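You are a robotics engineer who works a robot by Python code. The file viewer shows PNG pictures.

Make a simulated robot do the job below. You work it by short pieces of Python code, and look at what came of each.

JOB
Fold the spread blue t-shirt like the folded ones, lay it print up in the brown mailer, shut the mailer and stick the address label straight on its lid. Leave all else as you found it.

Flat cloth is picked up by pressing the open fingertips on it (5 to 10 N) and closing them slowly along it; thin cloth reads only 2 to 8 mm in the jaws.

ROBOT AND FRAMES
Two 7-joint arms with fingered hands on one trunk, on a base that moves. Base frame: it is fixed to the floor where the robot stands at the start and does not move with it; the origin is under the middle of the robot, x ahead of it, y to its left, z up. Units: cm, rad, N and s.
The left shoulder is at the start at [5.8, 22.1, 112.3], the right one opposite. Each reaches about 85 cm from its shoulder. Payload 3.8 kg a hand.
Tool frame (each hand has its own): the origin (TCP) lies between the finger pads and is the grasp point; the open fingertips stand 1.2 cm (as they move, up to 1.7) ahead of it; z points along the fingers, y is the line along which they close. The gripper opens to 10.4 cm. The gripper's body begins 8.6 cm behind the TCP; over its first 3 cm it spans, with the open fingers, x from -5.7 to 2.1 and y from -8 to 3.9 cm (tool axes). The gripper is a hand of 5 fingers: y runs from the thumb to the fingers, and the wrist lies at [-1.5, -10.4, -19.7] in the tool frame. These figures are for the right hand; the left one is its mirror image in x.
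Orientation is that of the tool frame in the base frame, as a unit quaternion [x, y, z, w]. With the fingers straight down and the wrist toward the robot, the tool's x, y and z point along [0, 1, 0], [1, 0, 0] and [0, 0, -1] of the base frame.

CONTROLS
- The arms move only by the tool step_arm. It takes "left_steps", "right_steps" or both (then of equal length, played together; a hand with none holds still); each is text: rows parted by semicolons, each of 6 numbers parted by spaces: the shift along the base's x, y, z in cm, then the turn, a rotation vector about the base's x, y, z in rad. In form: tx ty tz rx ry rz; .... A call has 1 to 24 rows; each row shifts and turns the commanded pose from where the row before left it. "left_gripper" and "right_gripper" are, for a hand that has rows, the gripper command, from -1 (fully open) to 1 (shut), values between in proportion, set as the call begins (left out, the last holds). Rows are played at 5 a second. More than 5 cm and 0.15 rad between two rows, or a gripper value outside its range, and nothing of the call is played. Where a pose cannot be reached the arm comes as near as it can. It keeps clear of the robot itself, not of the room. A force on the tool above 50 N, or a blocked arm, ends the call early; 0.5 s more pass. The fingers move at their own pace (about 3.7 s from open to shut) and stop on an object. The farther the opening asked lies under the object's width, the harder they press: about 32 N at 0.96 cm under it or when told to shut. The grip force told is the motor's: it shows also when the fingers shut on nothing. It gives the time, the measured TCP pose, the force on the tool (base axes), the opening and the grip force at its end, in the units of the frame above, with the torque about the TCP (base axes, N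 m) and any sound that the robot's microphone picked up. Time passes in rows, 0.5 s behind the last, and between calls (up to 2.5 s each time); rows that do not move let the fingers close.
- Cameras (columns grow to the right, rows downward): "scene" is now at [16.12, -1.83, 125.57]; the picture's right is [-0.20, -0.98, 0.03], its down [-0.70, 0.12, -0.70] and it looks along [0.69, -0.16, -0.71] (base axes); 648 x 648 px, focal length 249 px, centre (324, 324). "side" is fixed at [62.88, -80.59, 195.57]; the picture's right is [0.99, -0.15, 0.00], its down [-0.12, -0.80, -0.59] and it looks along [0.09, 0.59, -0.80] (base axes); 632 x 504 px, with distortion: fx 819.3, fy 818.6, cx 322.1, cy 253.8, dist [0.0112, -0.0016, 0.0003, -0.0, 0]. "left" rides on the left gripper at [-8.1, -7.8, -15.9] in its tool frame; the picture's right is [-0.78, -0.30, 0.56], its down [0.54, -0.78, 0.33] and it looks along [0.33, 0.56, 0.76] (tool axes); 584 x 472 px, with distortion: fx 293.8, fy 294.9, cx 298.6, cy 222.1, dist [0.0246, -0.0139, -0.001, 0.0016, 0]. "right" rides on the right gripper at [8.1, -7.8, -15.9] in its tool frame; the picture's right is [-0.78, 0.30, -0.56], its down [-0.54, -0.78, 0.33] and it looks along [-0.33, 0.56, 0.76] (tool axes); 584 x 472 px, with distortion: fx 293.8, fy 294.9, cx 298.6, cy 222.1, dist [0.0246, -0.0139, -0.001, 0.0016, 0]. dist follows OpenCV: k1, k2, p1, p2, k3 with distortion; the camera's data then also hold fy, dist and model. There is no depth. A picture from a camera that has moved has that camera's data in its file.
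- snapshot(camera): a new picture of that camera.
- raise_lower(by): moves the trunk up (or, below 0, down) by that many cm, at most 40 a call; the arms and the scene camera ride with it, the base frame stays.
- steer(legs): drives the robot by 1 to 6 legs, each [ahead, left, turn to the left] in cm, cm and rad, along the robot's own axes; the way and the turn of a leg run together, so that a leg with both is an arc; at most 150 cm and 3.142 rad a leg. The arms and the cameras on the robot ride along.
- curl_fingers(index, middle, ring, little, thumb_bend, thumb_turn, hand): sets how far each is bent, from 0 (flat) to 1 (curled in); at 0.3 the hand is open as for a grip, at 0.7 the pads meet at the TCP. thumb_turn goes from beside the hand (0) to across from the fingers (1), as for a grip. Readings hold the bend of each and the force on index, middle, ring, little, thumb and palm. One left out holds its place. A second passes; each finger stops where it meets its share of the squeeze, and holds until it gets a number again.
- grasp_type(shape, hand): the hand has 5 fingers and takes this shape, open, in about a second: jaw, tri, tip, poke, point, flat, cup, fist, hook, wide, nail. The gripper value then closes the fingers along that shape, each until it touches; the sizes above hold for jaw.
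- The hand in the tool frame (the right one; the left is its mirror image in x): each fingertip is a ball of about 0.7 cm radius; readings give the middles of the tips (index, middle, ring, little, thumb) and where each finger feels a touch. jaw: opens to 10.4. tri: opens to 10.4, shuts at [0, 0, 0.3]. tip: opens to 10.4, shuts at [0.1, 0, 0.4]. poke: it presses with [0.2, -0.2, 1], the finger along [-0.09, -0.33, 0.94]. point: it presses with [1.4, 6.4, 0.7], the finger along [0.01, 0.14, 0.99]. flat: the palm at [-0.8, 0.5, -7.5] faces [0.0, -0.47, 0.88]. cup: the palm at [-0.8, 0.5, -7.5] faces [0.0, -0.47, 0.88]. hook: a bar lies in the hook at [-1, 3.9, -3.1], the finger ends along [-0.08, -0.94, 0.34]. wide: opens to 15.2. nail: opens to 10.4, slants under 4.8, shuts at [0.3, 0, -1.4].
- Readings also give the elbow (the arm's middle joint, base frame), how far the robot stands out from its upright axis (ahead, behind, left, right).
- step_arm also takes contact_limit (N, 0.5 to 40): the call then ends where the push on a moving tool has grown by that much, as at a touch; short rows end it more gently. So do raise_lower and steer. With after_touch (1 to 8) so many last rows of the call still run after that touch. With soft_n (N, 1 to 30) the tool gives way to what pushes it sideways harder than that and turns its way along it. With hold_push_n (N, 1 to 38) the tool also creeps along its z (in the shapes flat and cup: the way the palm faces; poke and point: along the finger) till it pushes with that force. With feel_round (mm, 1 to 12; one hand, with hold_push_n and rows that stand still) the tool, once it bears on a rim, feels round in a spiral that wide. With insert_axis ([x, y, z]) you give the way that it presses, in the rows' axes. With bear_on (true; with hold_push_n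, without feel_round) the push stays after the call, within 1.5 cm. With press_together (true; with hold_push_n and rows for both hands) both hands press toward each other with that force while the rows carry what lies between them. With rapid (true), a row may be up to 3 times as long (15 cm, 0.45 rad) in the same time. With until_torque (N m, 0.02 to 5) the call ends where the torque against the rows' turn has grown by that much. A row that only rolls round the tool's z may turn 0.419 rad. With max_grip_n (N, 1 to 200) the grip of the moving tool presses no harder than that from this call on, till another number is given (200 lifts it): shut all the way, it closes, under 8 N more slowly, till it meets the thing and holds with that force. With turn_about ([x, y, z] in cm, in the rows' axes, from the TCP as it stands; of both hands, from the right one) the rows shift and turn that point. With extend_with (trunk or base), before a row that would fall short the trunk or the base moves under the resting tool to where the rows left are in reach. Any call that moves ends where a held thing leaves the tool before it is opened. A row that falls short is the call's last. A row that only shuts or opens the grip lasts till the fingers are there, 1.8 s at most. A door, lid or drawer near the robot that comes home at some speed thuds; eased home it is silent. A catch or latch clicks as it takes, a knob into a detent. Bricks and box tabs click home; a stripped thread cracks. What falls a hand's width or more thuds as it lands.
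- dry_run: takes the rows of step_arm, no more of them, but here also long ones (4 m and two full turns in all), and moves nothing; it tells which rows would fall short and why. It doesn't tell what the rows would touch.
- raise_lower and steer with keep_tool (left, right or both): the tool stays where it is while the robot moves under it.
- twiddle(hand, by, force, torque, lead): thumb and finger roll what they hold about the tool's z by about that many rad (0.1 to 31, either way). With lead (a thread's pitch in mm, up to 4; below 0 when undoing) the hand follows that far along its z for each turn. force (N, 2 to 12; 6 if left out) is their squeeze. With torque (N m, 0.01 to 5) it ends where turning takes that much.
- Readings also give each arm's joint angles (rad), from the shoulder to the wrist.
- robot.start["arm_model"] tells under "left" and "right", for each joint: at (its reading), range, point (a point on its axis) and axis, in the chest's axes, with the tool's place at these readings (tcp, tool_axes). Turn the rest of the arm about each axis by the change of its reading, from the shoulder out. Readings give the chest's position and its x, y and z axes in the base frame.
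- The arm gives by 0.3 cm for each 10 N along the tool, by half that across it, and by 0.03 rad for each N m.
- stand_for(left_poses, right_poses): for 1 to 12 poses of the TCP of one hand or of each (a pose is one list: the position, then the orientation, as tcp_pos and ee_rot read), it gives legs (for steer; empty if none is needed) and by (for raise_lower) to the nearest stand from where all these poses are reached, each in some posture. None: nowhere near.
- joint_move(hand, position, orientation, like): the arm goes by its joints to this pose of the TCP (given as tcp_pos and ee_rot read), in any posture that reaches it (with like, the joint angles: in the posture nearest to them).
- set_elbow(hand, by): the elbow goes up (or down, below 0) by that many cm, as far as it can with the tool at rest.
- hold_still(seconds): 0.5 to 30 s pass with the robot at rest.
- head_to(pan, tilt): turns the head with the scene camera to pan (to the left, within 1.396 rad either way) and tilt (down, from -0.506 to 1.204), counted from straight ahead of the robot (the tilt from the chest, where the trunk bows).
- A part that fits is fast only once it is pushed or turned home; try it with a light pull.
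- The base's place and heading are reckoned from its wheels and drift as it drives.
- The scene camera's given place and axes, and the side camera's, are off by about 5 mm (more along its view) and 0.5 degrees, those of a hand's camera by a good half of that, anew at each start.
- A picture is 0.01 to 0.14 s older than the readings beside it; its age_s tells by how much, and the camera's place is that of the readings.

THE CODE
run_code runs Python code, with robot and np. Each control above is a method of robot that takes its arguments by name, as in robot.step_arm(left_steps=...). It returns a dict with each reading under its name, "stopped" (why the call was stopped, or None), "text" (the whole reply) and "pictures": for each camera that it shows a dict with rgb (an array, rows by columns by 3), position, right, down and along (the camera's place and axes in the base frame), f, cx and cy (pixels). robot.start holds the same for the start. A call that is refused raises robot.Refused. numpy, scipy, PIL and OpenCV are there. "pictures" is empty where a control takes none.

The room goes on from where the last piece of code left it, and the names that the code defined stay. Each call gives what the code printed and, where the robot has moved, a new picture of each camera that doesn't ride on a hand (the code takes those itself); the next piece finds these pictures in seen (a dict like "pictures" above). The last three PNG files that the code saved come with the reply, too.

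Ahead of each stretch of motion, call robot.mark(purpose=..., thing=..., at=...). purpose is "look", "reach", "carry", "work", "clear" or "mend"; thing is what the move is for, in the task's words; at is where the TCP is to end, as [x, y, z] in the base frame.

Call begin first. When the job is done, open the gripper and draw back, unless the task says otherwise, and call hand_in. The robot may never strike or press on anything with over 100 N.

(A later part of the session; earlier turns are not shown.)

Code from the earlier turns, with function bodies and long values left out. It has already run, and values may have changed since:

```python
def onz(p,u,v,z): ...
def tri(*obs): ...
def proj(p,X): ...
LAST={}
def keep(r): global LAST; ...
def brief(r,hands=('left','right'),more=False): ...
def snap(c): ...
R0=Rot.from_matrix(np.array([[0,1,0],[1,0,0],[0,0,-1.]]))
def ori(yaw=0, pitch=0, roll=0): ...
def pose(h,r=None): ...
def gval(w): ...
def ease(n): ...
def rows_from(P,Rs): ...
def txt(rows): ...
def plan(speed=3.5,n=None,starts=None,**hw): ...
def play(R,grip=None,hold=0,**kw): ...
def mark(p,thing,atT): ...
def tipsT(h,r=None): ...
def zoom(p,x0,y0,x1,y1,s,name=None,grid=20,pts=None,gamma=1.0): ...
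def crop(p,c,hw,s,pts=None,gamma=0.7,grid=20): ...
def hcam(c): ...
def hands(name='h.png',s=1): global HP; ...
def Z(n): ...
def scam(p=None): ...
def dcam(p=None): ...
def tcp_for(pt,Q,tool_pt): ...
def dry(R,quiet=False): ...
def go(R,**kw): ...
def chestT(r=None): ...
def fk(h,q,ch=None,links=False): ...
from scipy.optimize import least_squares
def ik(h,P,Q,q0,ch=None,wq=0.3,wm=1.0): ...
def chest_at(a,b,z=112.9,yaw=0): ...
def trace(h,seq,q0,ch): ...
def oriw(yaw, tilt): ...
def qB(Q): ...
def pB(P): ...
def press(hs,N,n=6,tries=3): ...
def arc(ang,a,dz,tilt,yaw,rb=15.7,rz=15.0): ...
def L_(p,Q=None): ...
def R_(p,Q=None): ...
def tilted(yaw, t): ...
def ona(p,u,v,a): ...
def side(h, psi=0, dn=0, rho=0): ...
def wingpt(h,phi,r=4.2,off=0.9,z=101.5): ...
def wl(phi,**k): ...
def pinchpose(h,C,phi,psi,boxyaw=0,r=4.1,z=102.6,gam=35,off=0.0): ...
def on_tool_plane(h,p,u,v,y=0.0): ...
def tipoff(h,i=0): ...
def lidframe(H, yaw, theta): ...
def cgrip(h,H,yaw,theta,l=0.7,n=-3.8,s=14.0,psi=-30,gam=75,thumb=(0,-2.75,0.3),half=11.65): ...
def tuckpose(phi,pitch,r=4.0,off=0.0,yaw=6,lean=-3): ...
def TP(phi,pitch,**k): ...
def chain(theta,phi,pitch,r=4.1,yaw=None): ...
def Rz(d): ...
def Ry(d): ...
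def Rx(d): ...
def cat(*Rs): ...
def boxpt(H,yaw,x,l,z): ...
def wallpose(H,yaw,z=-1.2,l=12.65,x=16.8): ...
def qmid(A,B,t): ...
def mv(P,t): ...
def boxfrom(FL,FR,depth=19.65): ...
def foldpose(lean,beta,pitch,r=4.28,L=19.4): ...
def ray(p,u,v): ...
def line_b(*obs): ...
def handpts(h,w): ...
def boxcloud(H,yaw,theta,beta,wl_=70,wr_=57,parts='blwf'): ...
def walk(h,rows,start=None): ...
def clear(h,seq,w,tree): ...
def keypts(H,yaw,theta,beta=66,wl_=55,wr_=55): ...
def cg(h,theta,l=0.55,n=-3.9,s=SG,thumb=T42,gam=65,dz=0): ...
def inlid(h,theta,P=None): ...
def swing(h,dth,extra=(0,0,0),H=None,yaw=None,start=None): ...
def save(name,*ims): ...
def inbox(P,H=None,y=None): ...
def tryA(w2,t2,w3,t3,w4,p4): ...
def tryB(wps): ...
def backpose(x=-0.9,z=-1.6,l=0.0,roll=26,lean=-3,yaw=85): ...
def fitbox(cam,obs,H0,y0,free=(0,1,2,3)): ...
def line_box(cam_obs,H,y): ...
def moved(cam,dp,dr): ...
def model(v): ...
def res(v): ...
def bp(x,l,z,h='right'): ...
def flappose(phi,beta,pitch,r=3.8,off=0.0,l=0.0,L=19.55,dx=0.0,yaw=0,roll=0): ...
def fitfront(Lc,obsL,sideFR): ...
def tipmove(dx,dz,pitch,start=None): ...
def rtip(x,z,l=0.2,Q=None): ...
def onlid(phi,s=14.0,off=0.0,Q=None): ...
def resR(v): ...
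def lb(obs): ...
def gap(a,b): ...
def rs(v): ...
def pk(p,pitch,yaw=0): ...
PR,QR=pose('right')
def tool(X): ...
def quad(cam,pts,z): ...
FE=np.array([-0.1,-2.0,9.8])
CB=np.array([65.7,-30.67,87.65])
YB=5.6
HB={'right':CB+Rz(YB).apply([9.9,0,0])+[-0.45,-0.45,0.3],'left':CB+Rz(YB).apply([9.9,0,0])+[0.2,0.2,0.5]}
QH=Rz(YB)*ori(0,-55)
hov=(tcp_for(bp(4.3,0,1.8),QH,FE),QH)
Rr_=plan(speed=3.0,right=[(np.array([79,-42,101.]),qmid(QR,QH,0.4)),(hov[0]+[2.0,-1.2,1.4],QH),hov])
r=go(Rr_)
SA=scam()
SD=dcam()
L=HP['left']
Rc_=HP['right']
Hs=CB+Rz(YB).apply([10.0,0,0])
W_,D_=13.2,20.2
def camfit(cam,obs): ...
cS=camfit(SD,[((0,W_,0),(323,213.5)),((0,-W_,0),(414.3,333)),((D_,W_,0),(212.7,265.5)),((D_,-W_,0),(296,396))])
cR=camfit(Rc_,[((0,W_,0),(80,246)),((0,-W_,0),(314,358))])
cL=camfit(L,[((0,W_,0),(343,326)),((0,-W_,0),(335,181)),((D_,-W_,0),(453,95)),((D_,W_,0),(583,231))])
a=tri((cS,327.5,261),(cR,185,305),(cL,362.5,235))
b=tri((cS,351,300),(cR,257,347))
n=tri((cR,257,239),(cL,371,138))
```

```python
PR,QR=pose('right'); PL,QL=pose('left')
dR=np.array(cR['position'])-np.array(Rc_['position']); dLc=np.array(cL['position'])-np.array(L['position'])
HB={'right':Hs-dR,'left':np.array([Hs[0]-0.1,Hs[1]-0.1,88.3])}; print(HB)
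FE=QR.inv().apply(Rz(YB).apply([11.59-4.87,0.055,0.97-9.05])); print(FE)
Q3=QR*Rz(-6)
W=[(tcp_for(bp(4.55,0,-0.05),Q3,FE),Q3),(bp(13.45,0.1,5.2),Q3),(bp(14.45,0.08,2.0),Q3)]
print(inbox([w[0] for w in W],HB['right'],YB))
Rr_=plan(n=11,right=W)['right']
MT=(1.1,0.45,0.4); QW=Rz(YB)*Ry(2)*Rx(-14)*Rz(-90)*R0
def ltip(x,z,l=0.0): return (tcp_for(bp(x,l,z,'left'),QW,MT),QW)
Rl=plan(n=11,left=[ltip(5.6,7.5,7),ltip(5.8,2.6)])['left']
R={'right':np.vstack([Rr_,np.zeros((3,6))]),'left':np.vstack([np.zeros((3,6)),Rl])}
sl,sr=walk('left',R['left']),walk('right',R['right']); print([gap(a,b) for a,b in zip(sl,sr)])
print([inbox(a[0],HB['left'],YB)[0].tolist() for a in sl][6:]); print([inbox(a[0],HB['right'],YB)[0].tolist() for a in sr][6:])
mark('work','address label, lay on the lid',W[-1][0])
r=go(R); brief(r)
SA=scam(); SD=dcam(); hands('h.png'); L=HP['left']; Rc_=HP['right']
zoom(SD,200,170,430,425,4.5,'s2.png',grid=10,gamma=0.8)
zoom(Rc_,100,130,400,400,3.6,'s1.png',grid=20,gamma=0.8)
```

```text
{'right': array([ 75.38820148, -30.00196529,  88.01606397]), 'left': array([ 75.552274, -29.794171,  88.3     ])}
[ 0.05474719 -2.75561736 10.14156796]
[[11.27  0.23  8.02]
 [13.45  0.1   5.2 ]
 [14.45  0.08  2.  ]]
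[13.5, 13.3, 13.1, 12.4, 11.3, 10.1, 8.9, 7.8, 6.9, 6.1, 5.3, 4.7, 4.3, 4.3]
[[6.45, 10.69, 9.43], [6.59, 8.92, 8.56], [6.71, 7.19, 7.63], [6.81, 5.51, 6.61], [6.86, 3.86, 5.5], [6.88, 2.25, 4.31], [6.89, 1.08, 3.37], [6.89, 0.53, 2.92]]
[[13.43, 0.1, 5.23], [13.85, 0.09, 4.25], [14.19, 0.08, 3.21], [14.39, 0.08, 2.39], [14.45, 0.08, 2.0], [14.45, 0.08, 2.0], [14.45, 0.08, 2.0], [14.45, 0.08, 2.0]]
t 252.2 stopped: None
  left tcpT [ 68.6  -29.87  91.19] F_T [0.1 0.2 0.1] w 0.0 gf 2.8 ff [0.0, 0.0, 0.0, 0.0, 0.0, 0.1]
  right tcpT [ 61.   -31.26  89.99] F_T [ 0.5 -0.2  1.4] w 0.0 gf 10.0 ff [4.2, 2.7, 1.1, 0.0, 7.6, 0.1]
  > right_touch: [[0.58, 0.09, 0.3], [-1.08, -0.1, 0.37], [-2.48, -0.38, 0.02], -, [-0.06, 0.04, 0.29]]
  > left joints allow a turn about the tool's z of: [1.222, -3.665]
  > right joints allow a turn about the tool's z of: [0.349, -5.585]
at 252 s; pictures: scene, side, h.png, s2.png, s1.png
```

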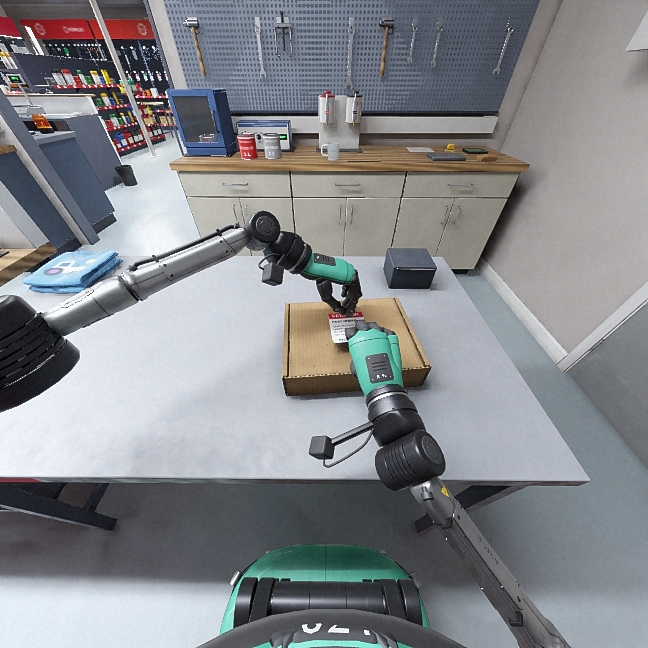

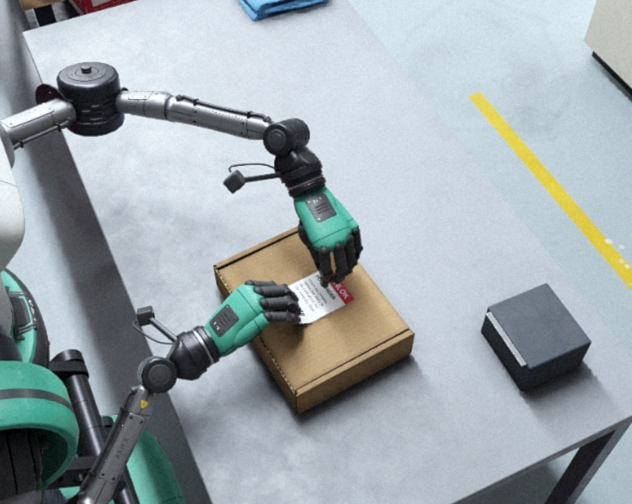

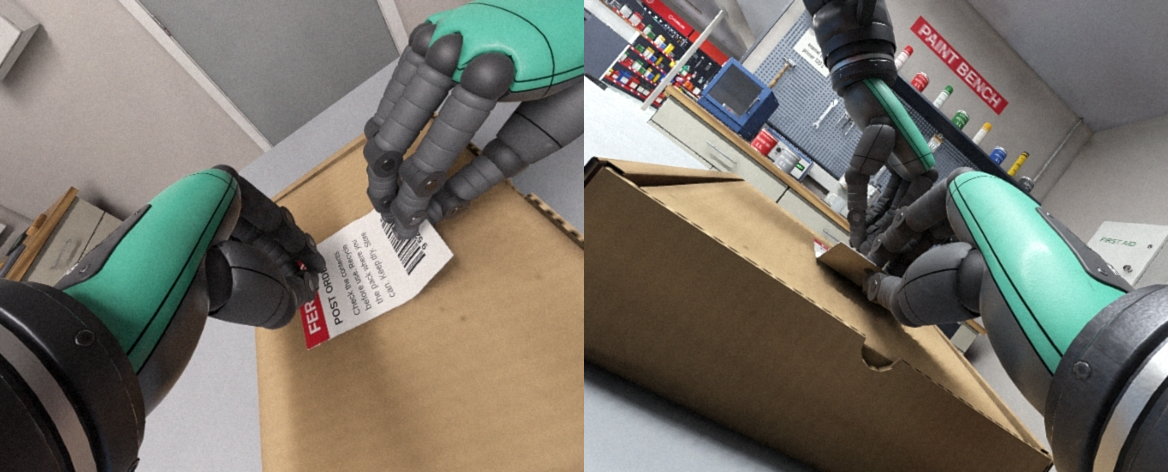

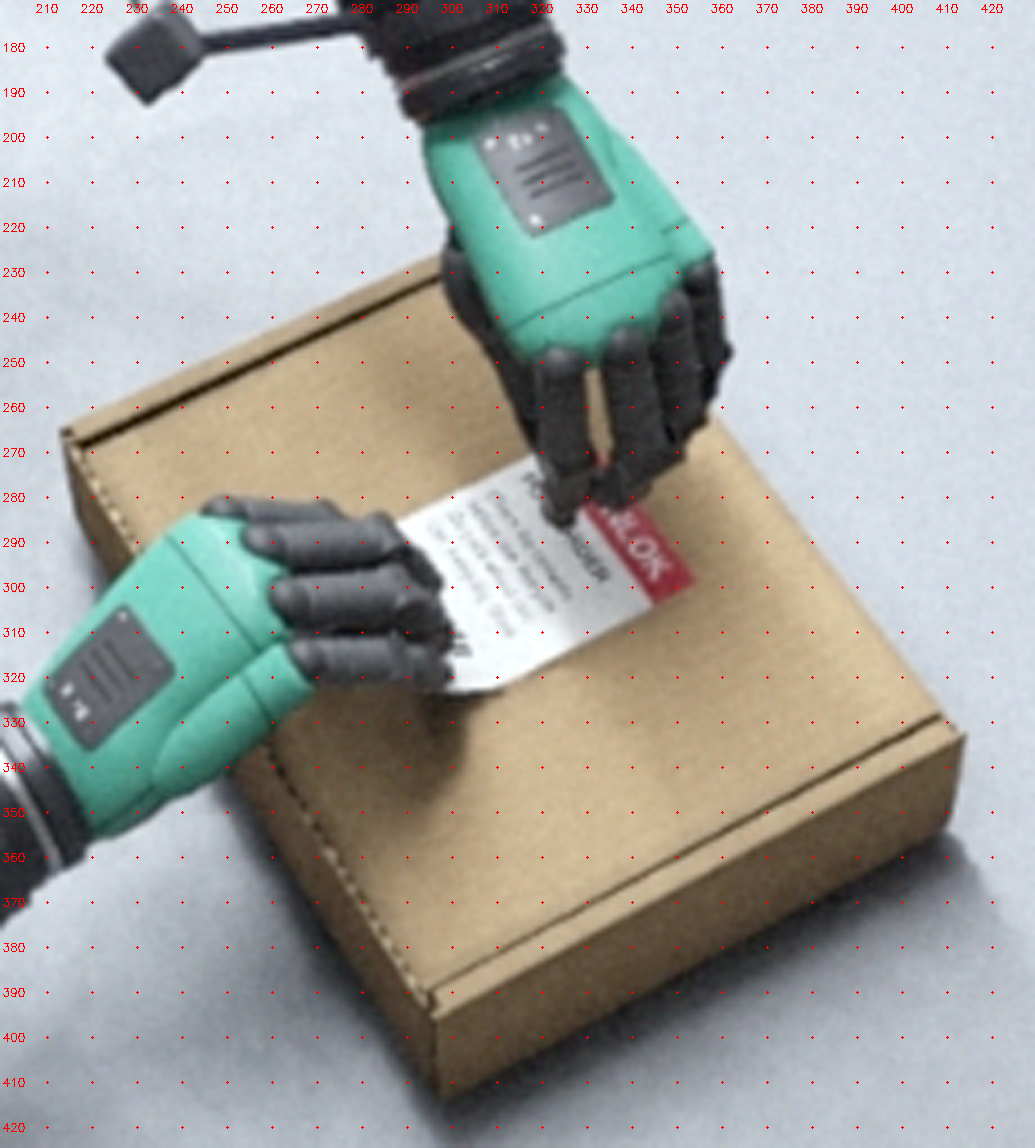

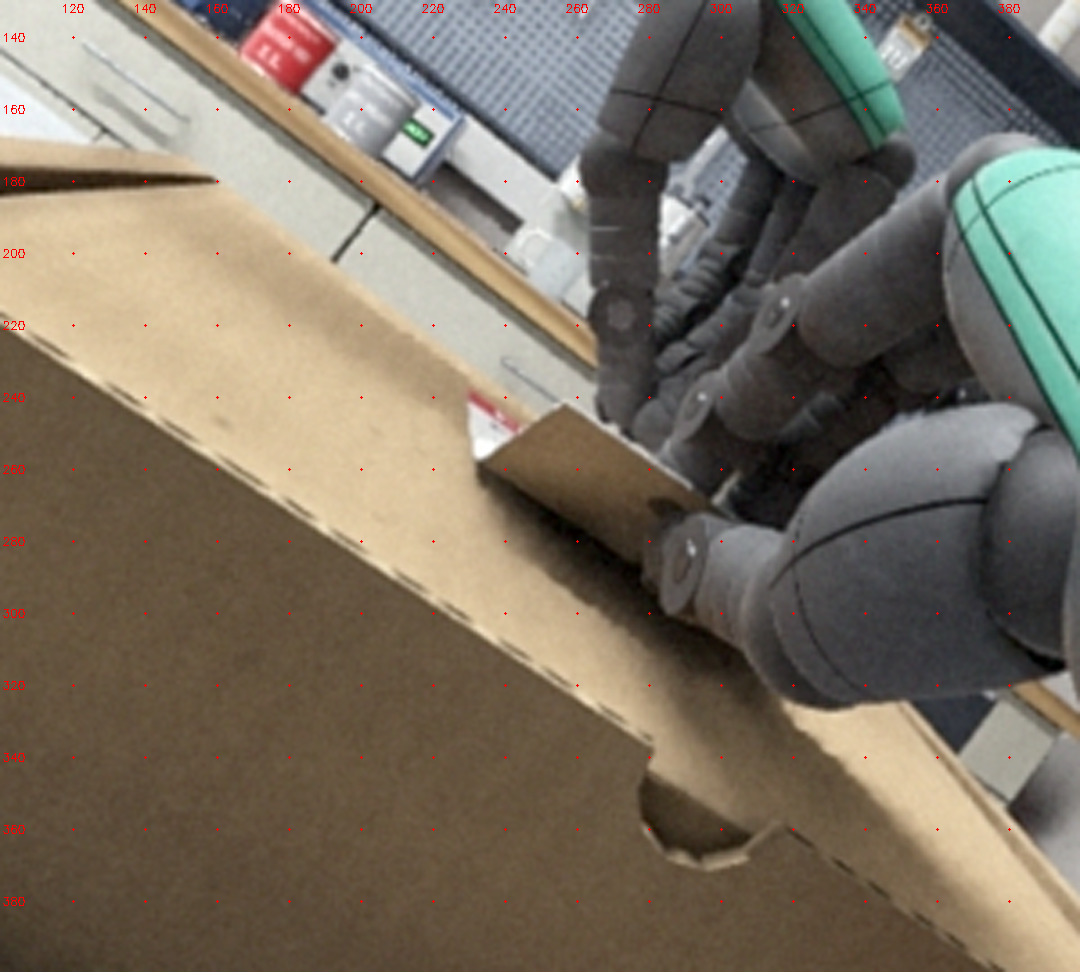

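```python
def sub_edge(cam,p0,p1,w=3.0,n=25):
    from scipy.ndimage import map_coordinates
    g=cam['rgb'].astype(float); g=g[...,2]   # blue: white label against brown card
    p0=np.array(p0,float); p1=np.array(p1,float); d=(p1-p0)/np.linalg.norm(p1-p0); nn=np.array([-d[1],d[0]]); out=[]
    for t in np.linspace(0,1,n):
        c=p0+(p1-p0)*t; s=np.linspace(-w,w,61); v=map_coordinates(g,[(c[1]+s*nn[1]),(c[0]+s*nn[0])],order=1)
        dv=np.abs(np.diff(v))**2; out.append(c+nn*((s[:-1]+s[1:])/2@dv/dv.sum()))
    return np.array(out)
def edge_box(cam,p0,p1,z=0.0,**k):
    E=sub_edge(cam,p0,p1,**k); X=np.array([Rz(-YB).apply(onz(cam,*e,Hs[2]+z)-Hs) for e in E])[:,:2]
    c=X.mean(0); d=np.linalg.svd(X-c)[2][0]; a=np.degrees(np.arctan2(d[1],d[0])); a=(a+45)%90-45
    return (c*[-1,1]).round(2),round(float(a),2)
cS=dict(cS); cS['rgb']=SD['rgb']
print('label right',edge_box(cS,(343,304.5),(315,320.5)),'label left',edge_box(cS,(316,271),(290,284.5)))
print('box back',edge_box(cS,(365,268),(405,320.5)),'box left',edge_box(cS,(225,259.5),(292,228)))
print(inbox([onz(cS,354,298.5,Hs[2]),onz(cS,313,321.5,Hs[2])],Hs,YB))
```

```text
label right (array([ 9.02, -3.7 ]), 0.79) label left (array([9.21, 3.85]), 0.3)
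box back (array([ 0.06, -5.27]), 0.11) box left (array([12.01, 13.34]), 0.23)
[[ 4.42 -3.5   0.  ]
 [11.92 -3.84  0.  ]]
at 252 s; pictures: none, as the robot has not moved
```

```python
mark('work','address label, press on',ltip(6.4,0.5)[0])
Rl=plan(n=4,left=[ltip(6.4,1.0)])
r=keep(robot.step_arm(left_steps=txt(np.vstack([Rl['left'],np.zeros((3,6))])),hold_push_n=8)); brief(r)
print(inbox(tipsT('left'),HB['left'],YB))
SA=scam(); SD=dcam(); hands('h.png')
```

```text
t 254.1 stopped: None
  left tcpT [ 68.07 -30.31  89.5 ] F_T [ 1.5 -1.6  7.8] w 0.0 gf 12.5 ff [0.0, 11.1, 0.0, 0.0, 0.1, 0.0]
  right tcpT [ 61.03 -31.26  89.94] F_T [1.2 0.7 0. ] w 0.0 gf 9.4 ff [3.4, 1.8, 2.1, 0.0, 7.6, 0.0]
  > left_mean force: [1.28, -1.25, 9.44]
  > left_touch: [-, [1.12, 0.21, 0.54], -, -, -]
  > right_mean force: [1.59, 1.04, -0.3]
  > right_touch: [[0.6, -0.01, 0.31], [-1.07, -0.07, 0.32], [-2.6, -0.34, 0.0], -, [-0.13, -0.16, 0.3]]
  > left joints allow a turn about the tool's z of: [1.396, -3.84]
[[ 8.27  0.31  1.19]
 [ 6.23  0.1   1.  ]
 [ 4.83 -0.05  1.13]
 [ 3.16 -0.06  2.46]
 [ 7.38 -0.84  1.99]]
at 254 s; pictures: scene, side, h.png
```

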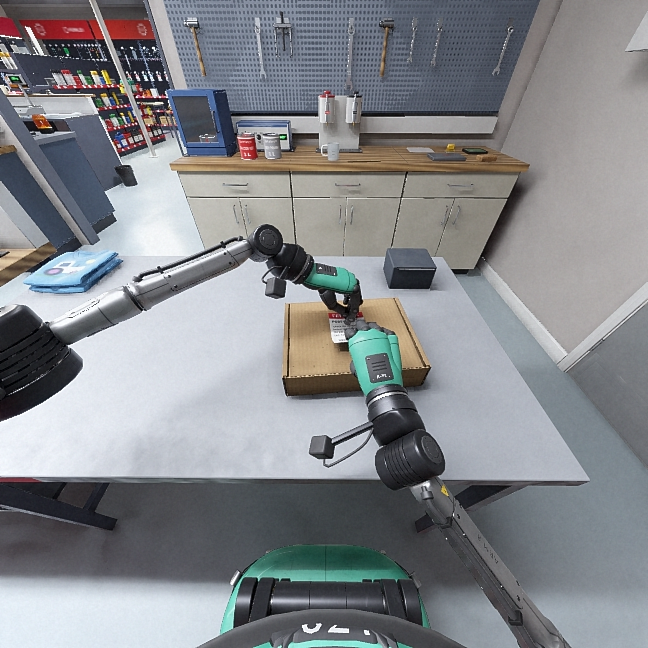

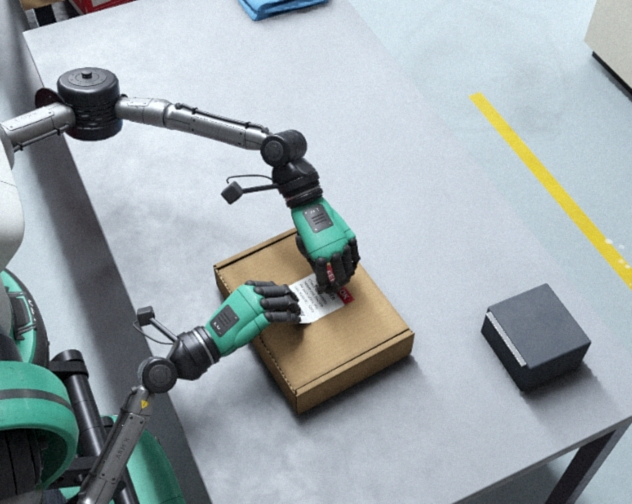

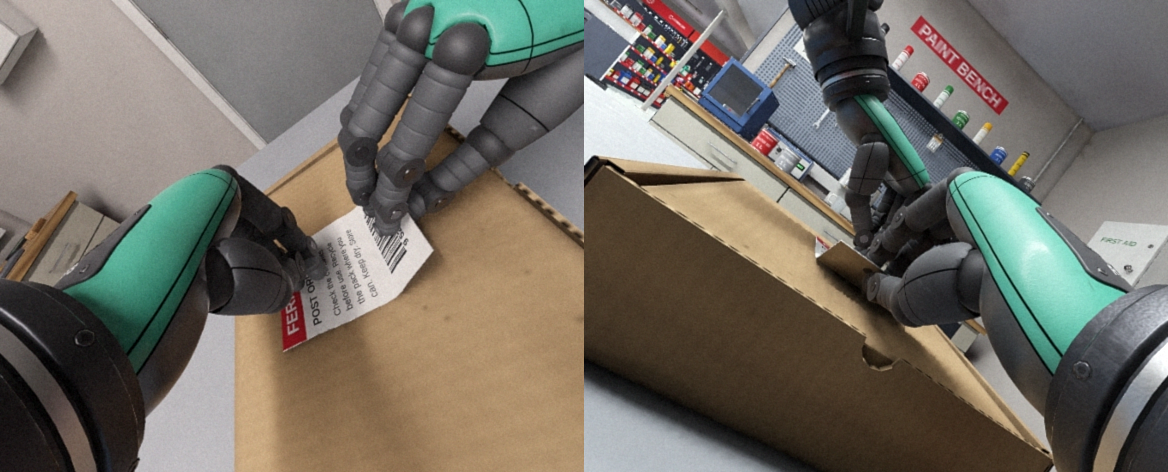

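```python
PR,QR=pose('right')
R0_=plan(n=3,right=[(PR+[0,0,0.35],QR)])['right']
R1_=plan(n=5,starts={'right':(PR+[0,0,0.35],QR)},right=[(PR+Rz(YB).apply([-2.2,0,0.55]),QR),(PR+Rz(YB).apply([-4.3,-1.2,2.0]),QR)])['right']
mark('clear','address label',PR+Rz(YB).apply([-4.3,-1.2,2.0]))
r=go({'right':np.vstack([R0_,R1_])},grip={'right':gval(1.6)}); brief(r)
SA=scam(); SD=dcam(); hands('h.png')
```

```text
t 256.3 stopped: None
  left tcpT [ 67.98 -30.21  89.34] F_T [-0.9 -1.   5.6] w 0.0 gf 3.4 ff [0.0, 0.1, 2.4, 0.0, 0.0, 0.0]
  right tcpT [ 56.82 -32.89  91.99] F_T [ 1.1 -0.   0.4] w 1.7 gf 0.1 ff [0.0, 0.0, 0.1, 0.0, 0.8, 0.1]
  > left_touch: [-, -, [3.07, 0.1, 0.89], -, -]
  > right_touch: [-, -, -, -, [-0.11, -0.85, 0.05]]
  > right joints allow a turn about the tool's z of: [0.349, -0.175]
at 256 s; pictures: scene, side, h.png
```

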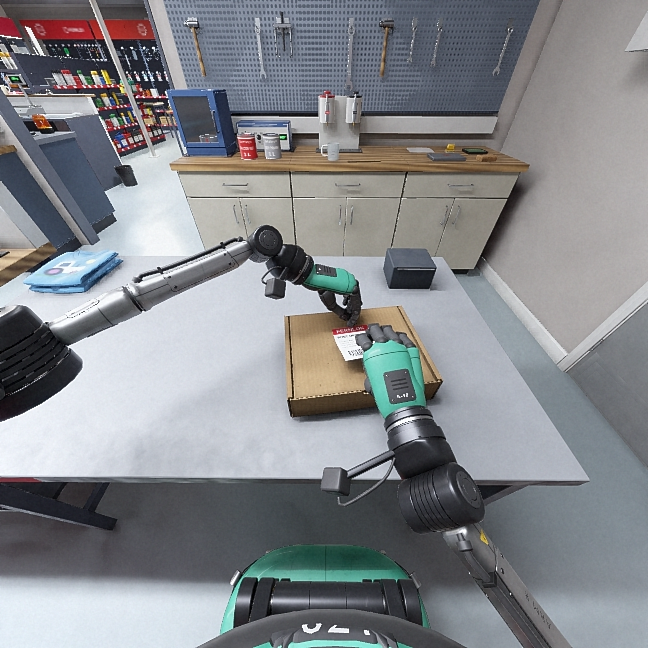

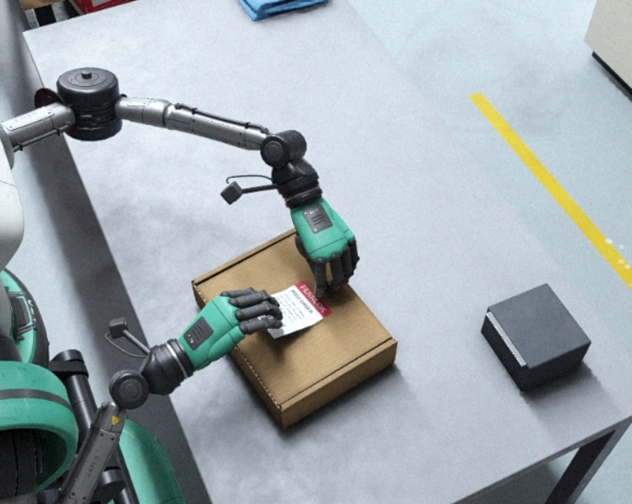

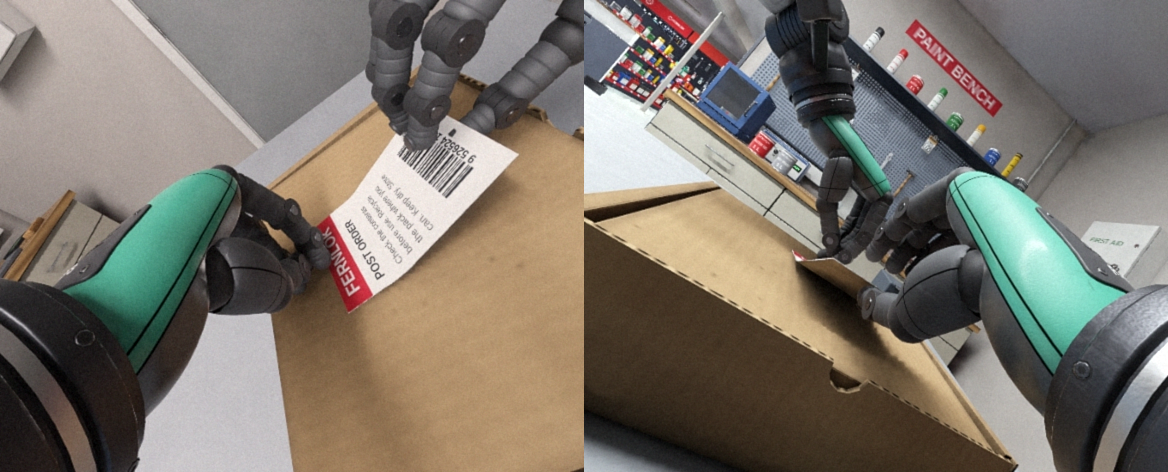

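```python
L=HP['left']; Rc_=HP['right']
zoom(L,290,40,560,330,4,'s1.png',grid=20,gamma=0.8,pts=list(tipsT('right')))
zoom(Rc_,190,200,360,350,6.5,'s2.png',grid=10,gamma=0.6,pts=list(tipsT('right')))
print(LAST['right_fingertips'],LAST['right_bend']); print(LAST['left_fingertips'],LAST['left_bend'])
r=keep(robot.hold_still(seconds=0.5)) if False else None
print(LAST['text'])
```

```text
[[0.63, 1.45, 0.52], [-1.25, 1.54, 0.3], [-2.7, 1.62, -0.01], [-4.33, 1.74, -1.21], [0.01, -1.53, 0.27]] [0.63, 0.64, 0.64, 0.64, 0.63, 1.0]
[[-1.1, 0.54, 0.37], [1.11, -0.19, 0.06], [2.76, 0.31, 0.0], [4.3, 0.59, -1.27], [0.03, 0.91, -0.13]] [0.71, 0.73, 0.71, 0.71, 0.72, 1.0]
time_s: 256.3
left_tcp_pos: [73.76, -9.66, 89.34]
left_ee_rot: [0.974, 0.19, 0.009, 0.122]
left_contact_force: [-0.6, -1.2, 5.6]
left_torque: [0.06, -0.02, -0.06]
left_gripper_width: 0.0
left_finger_force: 3.4
left_shape: jaw
left_bend: [0.71, 0.73, 0.71, 0.71, 0.72, 1.0]
left_finger forces: [0.0, 0.1, 2.4, 0.0, 0.0, 0.0]
left_fingertips: [[-1.1, 0.54, 0.37], [1.11, -0.19, 0.06], [2.76, 0.31, 0.0], [4.3, 0.59, -1.27], [0.03, 0.91, -0.13]]
left_touch: [-, -, [3.07, 0.1, 0.89], -, -]
left_joint angles: [1.417, 0.532, -1.295, 1.442, 1.89, -0.953, -0.784]
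left_elbow: [41.01, 20.3, 104.51]
right_tcp_pos: [63.82, -15.4, 91.99]
right_ee_rot: [0.458, 0.76, 0.369, 0.276]
right_contact_force: [1.1, 0.3, 0.4]
right_torque: [-0.04, 0.05, 0.05]
right_gripper_width: 1.7
right_finger_force: 0.1
right_shape: jaw
right_bend: [0.63, 0.64, 0.64, 0.64, 0.63, 1.0]
right_finger forces: [0.0, 0.0, 0.1, 0.0, 0.8, 0.1]
right_fingertips: [[0.63, 1.45, 0.52], [-1.25, 1.54, 0.3], [-2.7, 1.62, -0.01], [-4.33, 1.74, -1.21], [0.01, -1.53, 0.27]]
right_touch: [-, -, -, -, [-0.11, -0.85, 0.05]]
right_joint angles: [-0.244, 0.356, -0.579, 2.487, -0.997, -0.623, 0.855]
right_elbow: [26.62, -52.1, 85.61]
right joints allow a turn about the tool's z of: [0.349, -0.175]
trunk travel left (down, up): [-20.2, 25.4]
robot x, y, heading: [21.11, -21.59, 0.293]
stands out: [60.0, 39.0, 42.0, 38.0]
chest position: [22.59, -21.17, 112.85]
chest axes: [[0.9446, 0.2815, -0.1687], [-0.2856, 0.9584, 0.0], [0.1616, 0.0481, 0.9857]]
head pan, tilt: [0.002, 0.602]
at 256 s; pictures: s1.png, s2.png
```

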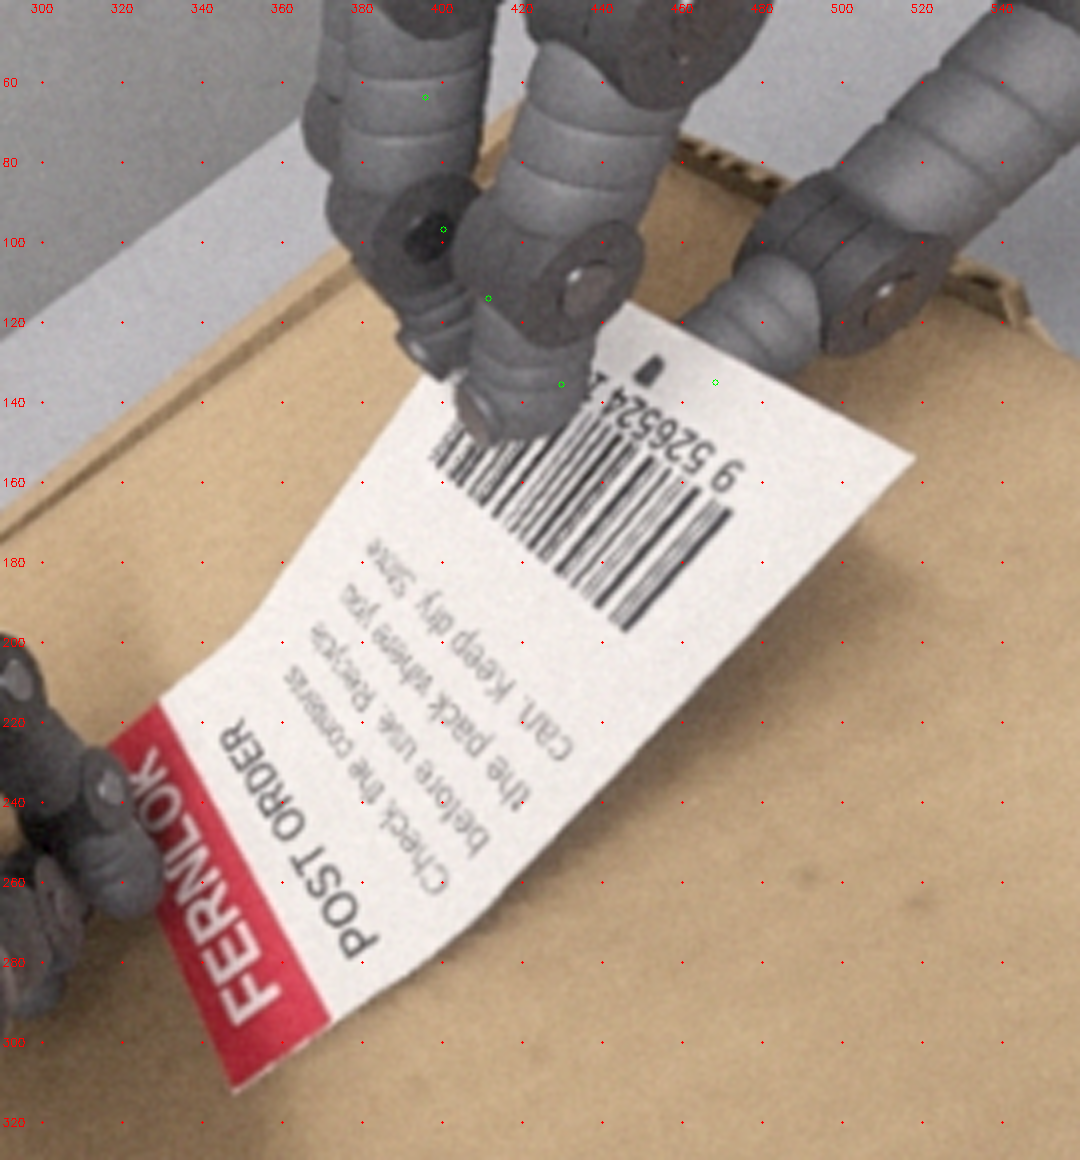

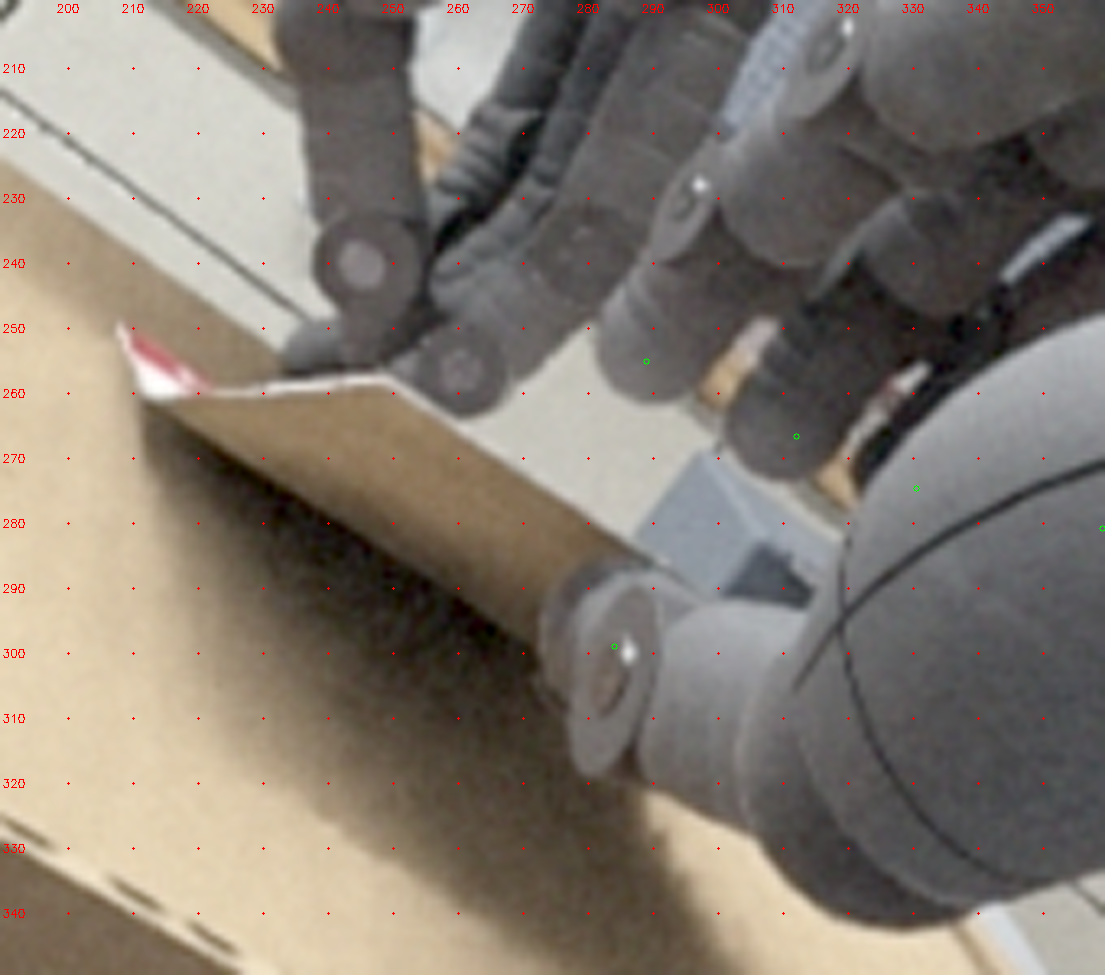

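```python
zoom(SD,180,200,410,440,4.6,'s2.png',grid=10,gamma=0.8)
zoom(SA,275,290,455,425,6,'s1.png',grid=10,gamma=0.8)
```

```text
at 256 s; pictures: s2.png, s1.png
```

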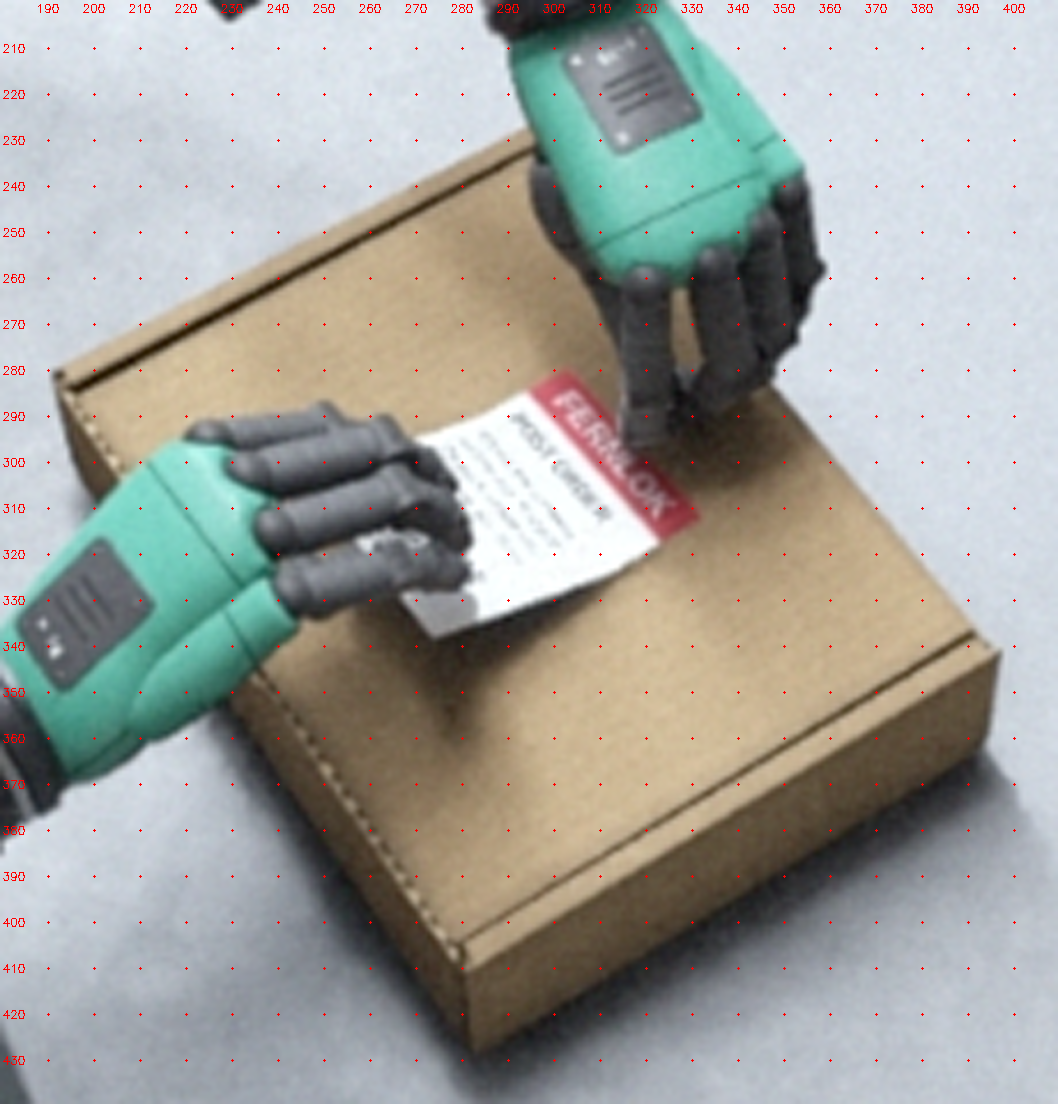

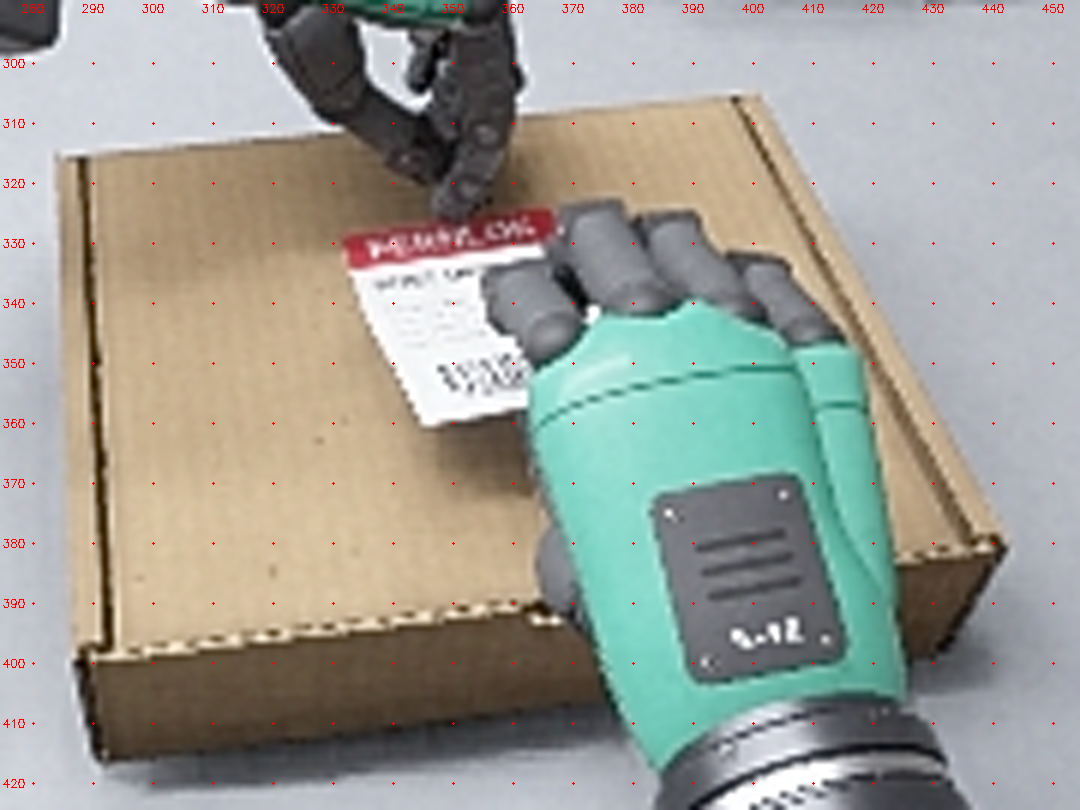

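```python
cS['rgb']=SD['rgb']; Hs_old,YB_old=Hs.copy(),YB
def boxside(pts):
    def rs(v): return np.concatenate([proj(cS,boxpt([v[0],v[1],87.65],v[2],*X))[0]-uv for X,uv in pts])
    s=least_squares(rs,[72,-30,8]); print('fit',s.x.round(2),np.abs(s.fun).max().round(1)); return np.array([s.x[0],s.x[1],87.65]),s.x[2]
Hs,YB=boxside([((0,-W_,0),(397.5,341)),((D_,W_,0),(190.5,280.5)),((D_,-W_,0),(280.5,409.5))]); Yn=YB
print('centre',boxpt(Hs,YB,10.1,0,0))
print(inbox([onz(cS,303,280,Hs[2]),onz(cS,332,312,Hs[2])],Hs,YB))
print('far edge',inbox([onz(L,332,260,HB['left'][2]+0.2),onz(L,348,313,HB['left'][2]+0.2)],Hs,YB))
print('label right',edge_box(cS,(322,318),(316,322.5),n=8),'label left',edge_box(cS,(293,285),(286,290),n=8),'box left',edge_box(cS,(200,274.5),(285,232)),'box back',edge_box(cS,(352,288),(388,330)))
HB={'right':Hs-dR,'left':np.array([Hs[0]-0.1,Hs[1]-0.1,88.45])}
print(inbox(tipsT('right'),HB['right'],YB)); print(inbox(tipsT('left'),HB['left'],YB))
```

```text
fit [ 72.04 -29.9    8.41] 1.0
centre [ 62.05081905 -31.37736535  87.65      ]
[[ 5.64  3.64 -0.  ]
 [ 5.17 -3.76  0.  ]]
far edge [[ 5.69 -0.39  0.85]
 [ 5.51  3.55  0.85]]
label right (array([ 7.62, -3.87]), 2.12) label left (array([8.14, 3.7 ]), 0.84) box left (array([10.84, 13.31]), -0.2) box back (array([ 0.14, -6.5 ]), 0.34)
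[[13.94  0.24  4.8 ]
 [14.05 -1.61  5.16]
 [14.24 -3.04  5.52]
 [15.14 -4.61  6.44]
 [15.85 -0.58  2.57]]
[[ 5.09 -0.18  0.69]
 [ 2.84  0.48  0.75]
 [ 1.21 -0.08  0.89]
 [-0.37 -0.13  2.14]
 [ 3.96 -0.48  1.23]]
at 256 s; pictures: none, as the robot has not moved
```

```python
PR,QR=pose('right'); PL,QL=pose('left'); TT=np.array([0.0,-1.53,0.27])
def thumb(x,l,z,Q): return (tcp_for(bp(x,l,z),Q,TT),Q)
Q4=Rz(-5)*QR
S1=[thumb(15.85,0.05,2.45,qmid(QR,Q4,0.4)),thumb(15.7,0.0,1.05,Q4)]
Ra=plan(n=7,right=S1)
Q5=Rz(-3)*Q4
Rp=plan(n=7,starts={'right':S1[-1]},right=[thumb(18.2,0,1.1,Q5)])
QW=Rz(YB)*Ry(-4)*Rx(-10)*Rz(-90)*R0; MT=(1.1,1.35,0.4)
Lw=ltip(8.2,0.7,-0.6)
def gap2(a,b,wl,wr):
    Xa,ra=handpts('left',wl); Xb,rb=handpts('right',wr); A=a[0]+a[1].apply(Xa)-HB['left']; B=b[0]+b[1].apply(Xb)-HB['right']
    return round(float((np.linalg.norm(A[:,None]-B[None],axis=2)-ra[:,None]-rb[None]).min()),1)
print(gap2(Lw,S1[-1],1.3,1.7))
Rl=plan(n=7,left=[(PL+[0,0,1.5],QL),ltip(7.4,2.4,-0.6),Lw])
dry(Ra); dry(cat(Ra,Rl)); dry(cat(Ra,Rl,Rp))
```

```text
2.4
dry 7 rows: every row is in reach
dry 14 rows: every row is in reach
dry 21 rows: every row is in reach
at 256 s; pictures: scene, side
```

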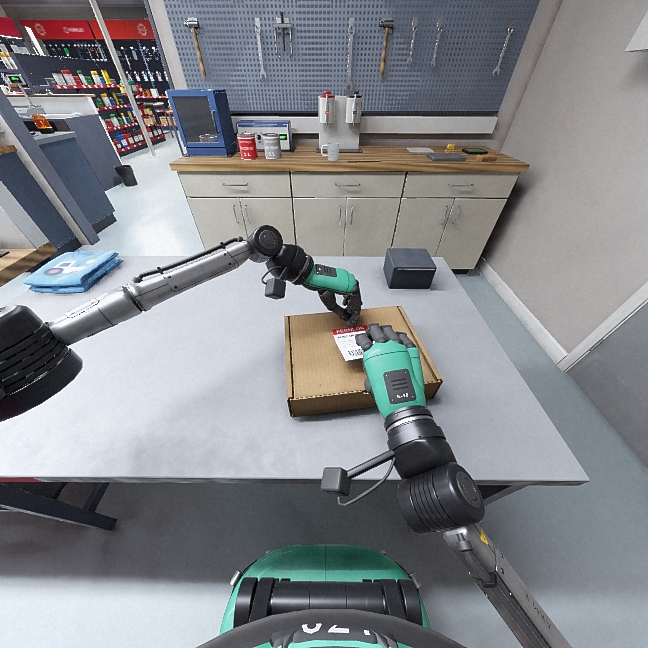

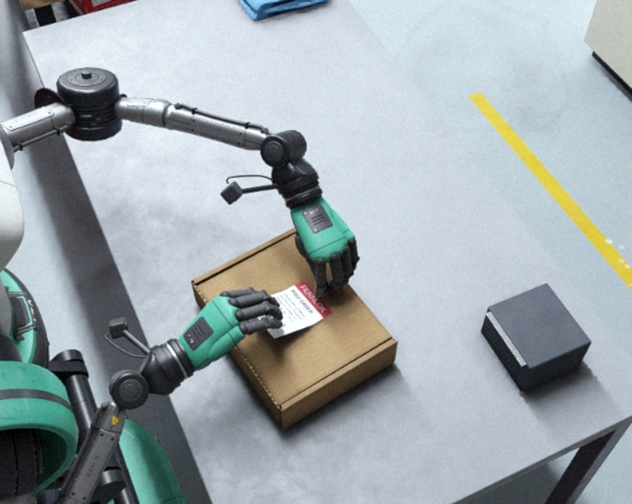

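```python
zoom(L,240,60,584,472,2.6,'s1.png',grid=20,gamma=0.8)
cA=camfit(SA,[((0,W_,0),(284,315.5)),((0,-W_,0),(401,305.3)),((D_,W_,0),(286.7,399)),((D_,-W_,0),(442.5,380.5))])
cR=camfit(Rc_,[((0,W_,0),(129,183)),((D_-0.1,0,0),(262,373))])
nl=tri((cA,344.7,360.8),(cR,249,257)); print(nl,inbox(nl[0],Hs,YB))
for z in (2.6,3.0,3.4): print(z,inbox(onz(cS,273.5,338,Hs[2]+z),Hs,YB),inbox(onz(cA,344.7,360.8,Hs[2]+z),Hs,YB))
print('far',inbox([onz(cA,331.5,328.7,Hs[2]),onz(cA,367,324.3,Hs[2])],Hs,YB))
```

```text
[-0.19 -0.06  0.03 -0.   -0.    0.01] 0.7
[-0.24  0.43 -0.08 -0.    0.    0.01] 0.6
(array([ 55.1 , -29.06,  91.36]), [0.0, 0.0]) [[16.64  3.31  3.71]]
2.6 [[15.64 -4.09  2.6 ]] [[15.81  3.08  2.6 ]]
3.0 [[15.74 -4.3   3.  ]] [[16.11  3.16  3.  ]]
3.4 [[15.85 -4.51  3.4 ]] [[16.41  3.25  3.4 ]]
far [[ 5.41  3.62  0.  ]
 [ 5.11 -3.97  0.  ]]
at 256 s; pictures: s1.png
```

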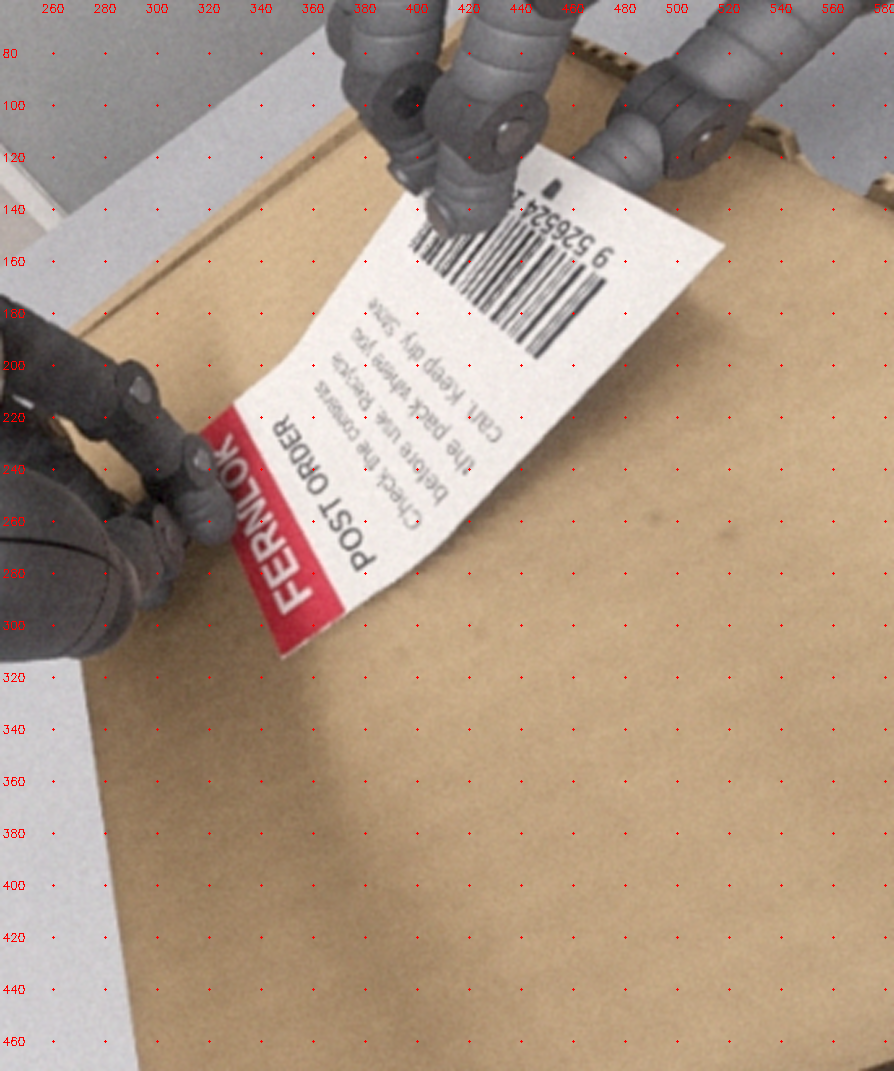

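```python
mark('mend','address label, straighten',S1[-1][0])
r=go(Ra,contact_limit=6); brief(r)
SA=scam(); SD=dcam(); hands('h.png'); L=HP['left']; Rc_=HP['right']
zoom(SD,180,200,410,440,4.6,'s2.png',grid=10,gamma=0.8)
zoom(L,240,60,584,400,3,'s1.png',grid=20,gamma=0.8)
cS['rgb']=SD['rgb']
print('label right',edge_box(cS,(322,318),(304,329),n=12),'label left',edge_box(cS,(293,285),(279,293.5),n=12),'box left',edge_box(cS,(200,274.5),(285,232)),'box back',edge_box(cS,(352,288),(388,330)))
```

```text
t 258.3 stopped: None
  left tcpT [ 67.97 -30.2   89.34] F_T [-0.3 -0.7  5.6] w 0.0 gf 3.0 ff [0.0, 0.0, 2.1, 0.0, 0.0, 0.1]
  right tcpT [ 56.79 -32.34  90.54] F_T [-0.9  0.4  1.2] w 1.43 gf 0.1 ff [0.0, 0.0, 0.0, 0.0, 0.5, 0.0]
  > left_touch: [-, -, [3.06, 0.03, 0.78], -, -]
  > right_touch: [-, -, -, -, [-0.04, -0.73, 0.33]]
  > right joints allow a turn about the tool's z of: [0.349, -0.524]
label right (array([ 8.68, -3.88]), 0.27) label left (array([8.76, 3.71]), 0.5) box left (array([10.84, 13.32]), -0.25) box back (array([ 0.13, -6.5 ]), 0.39)
at 258 s; pictures: scene, side, h.png, s2.png, s1.png
```

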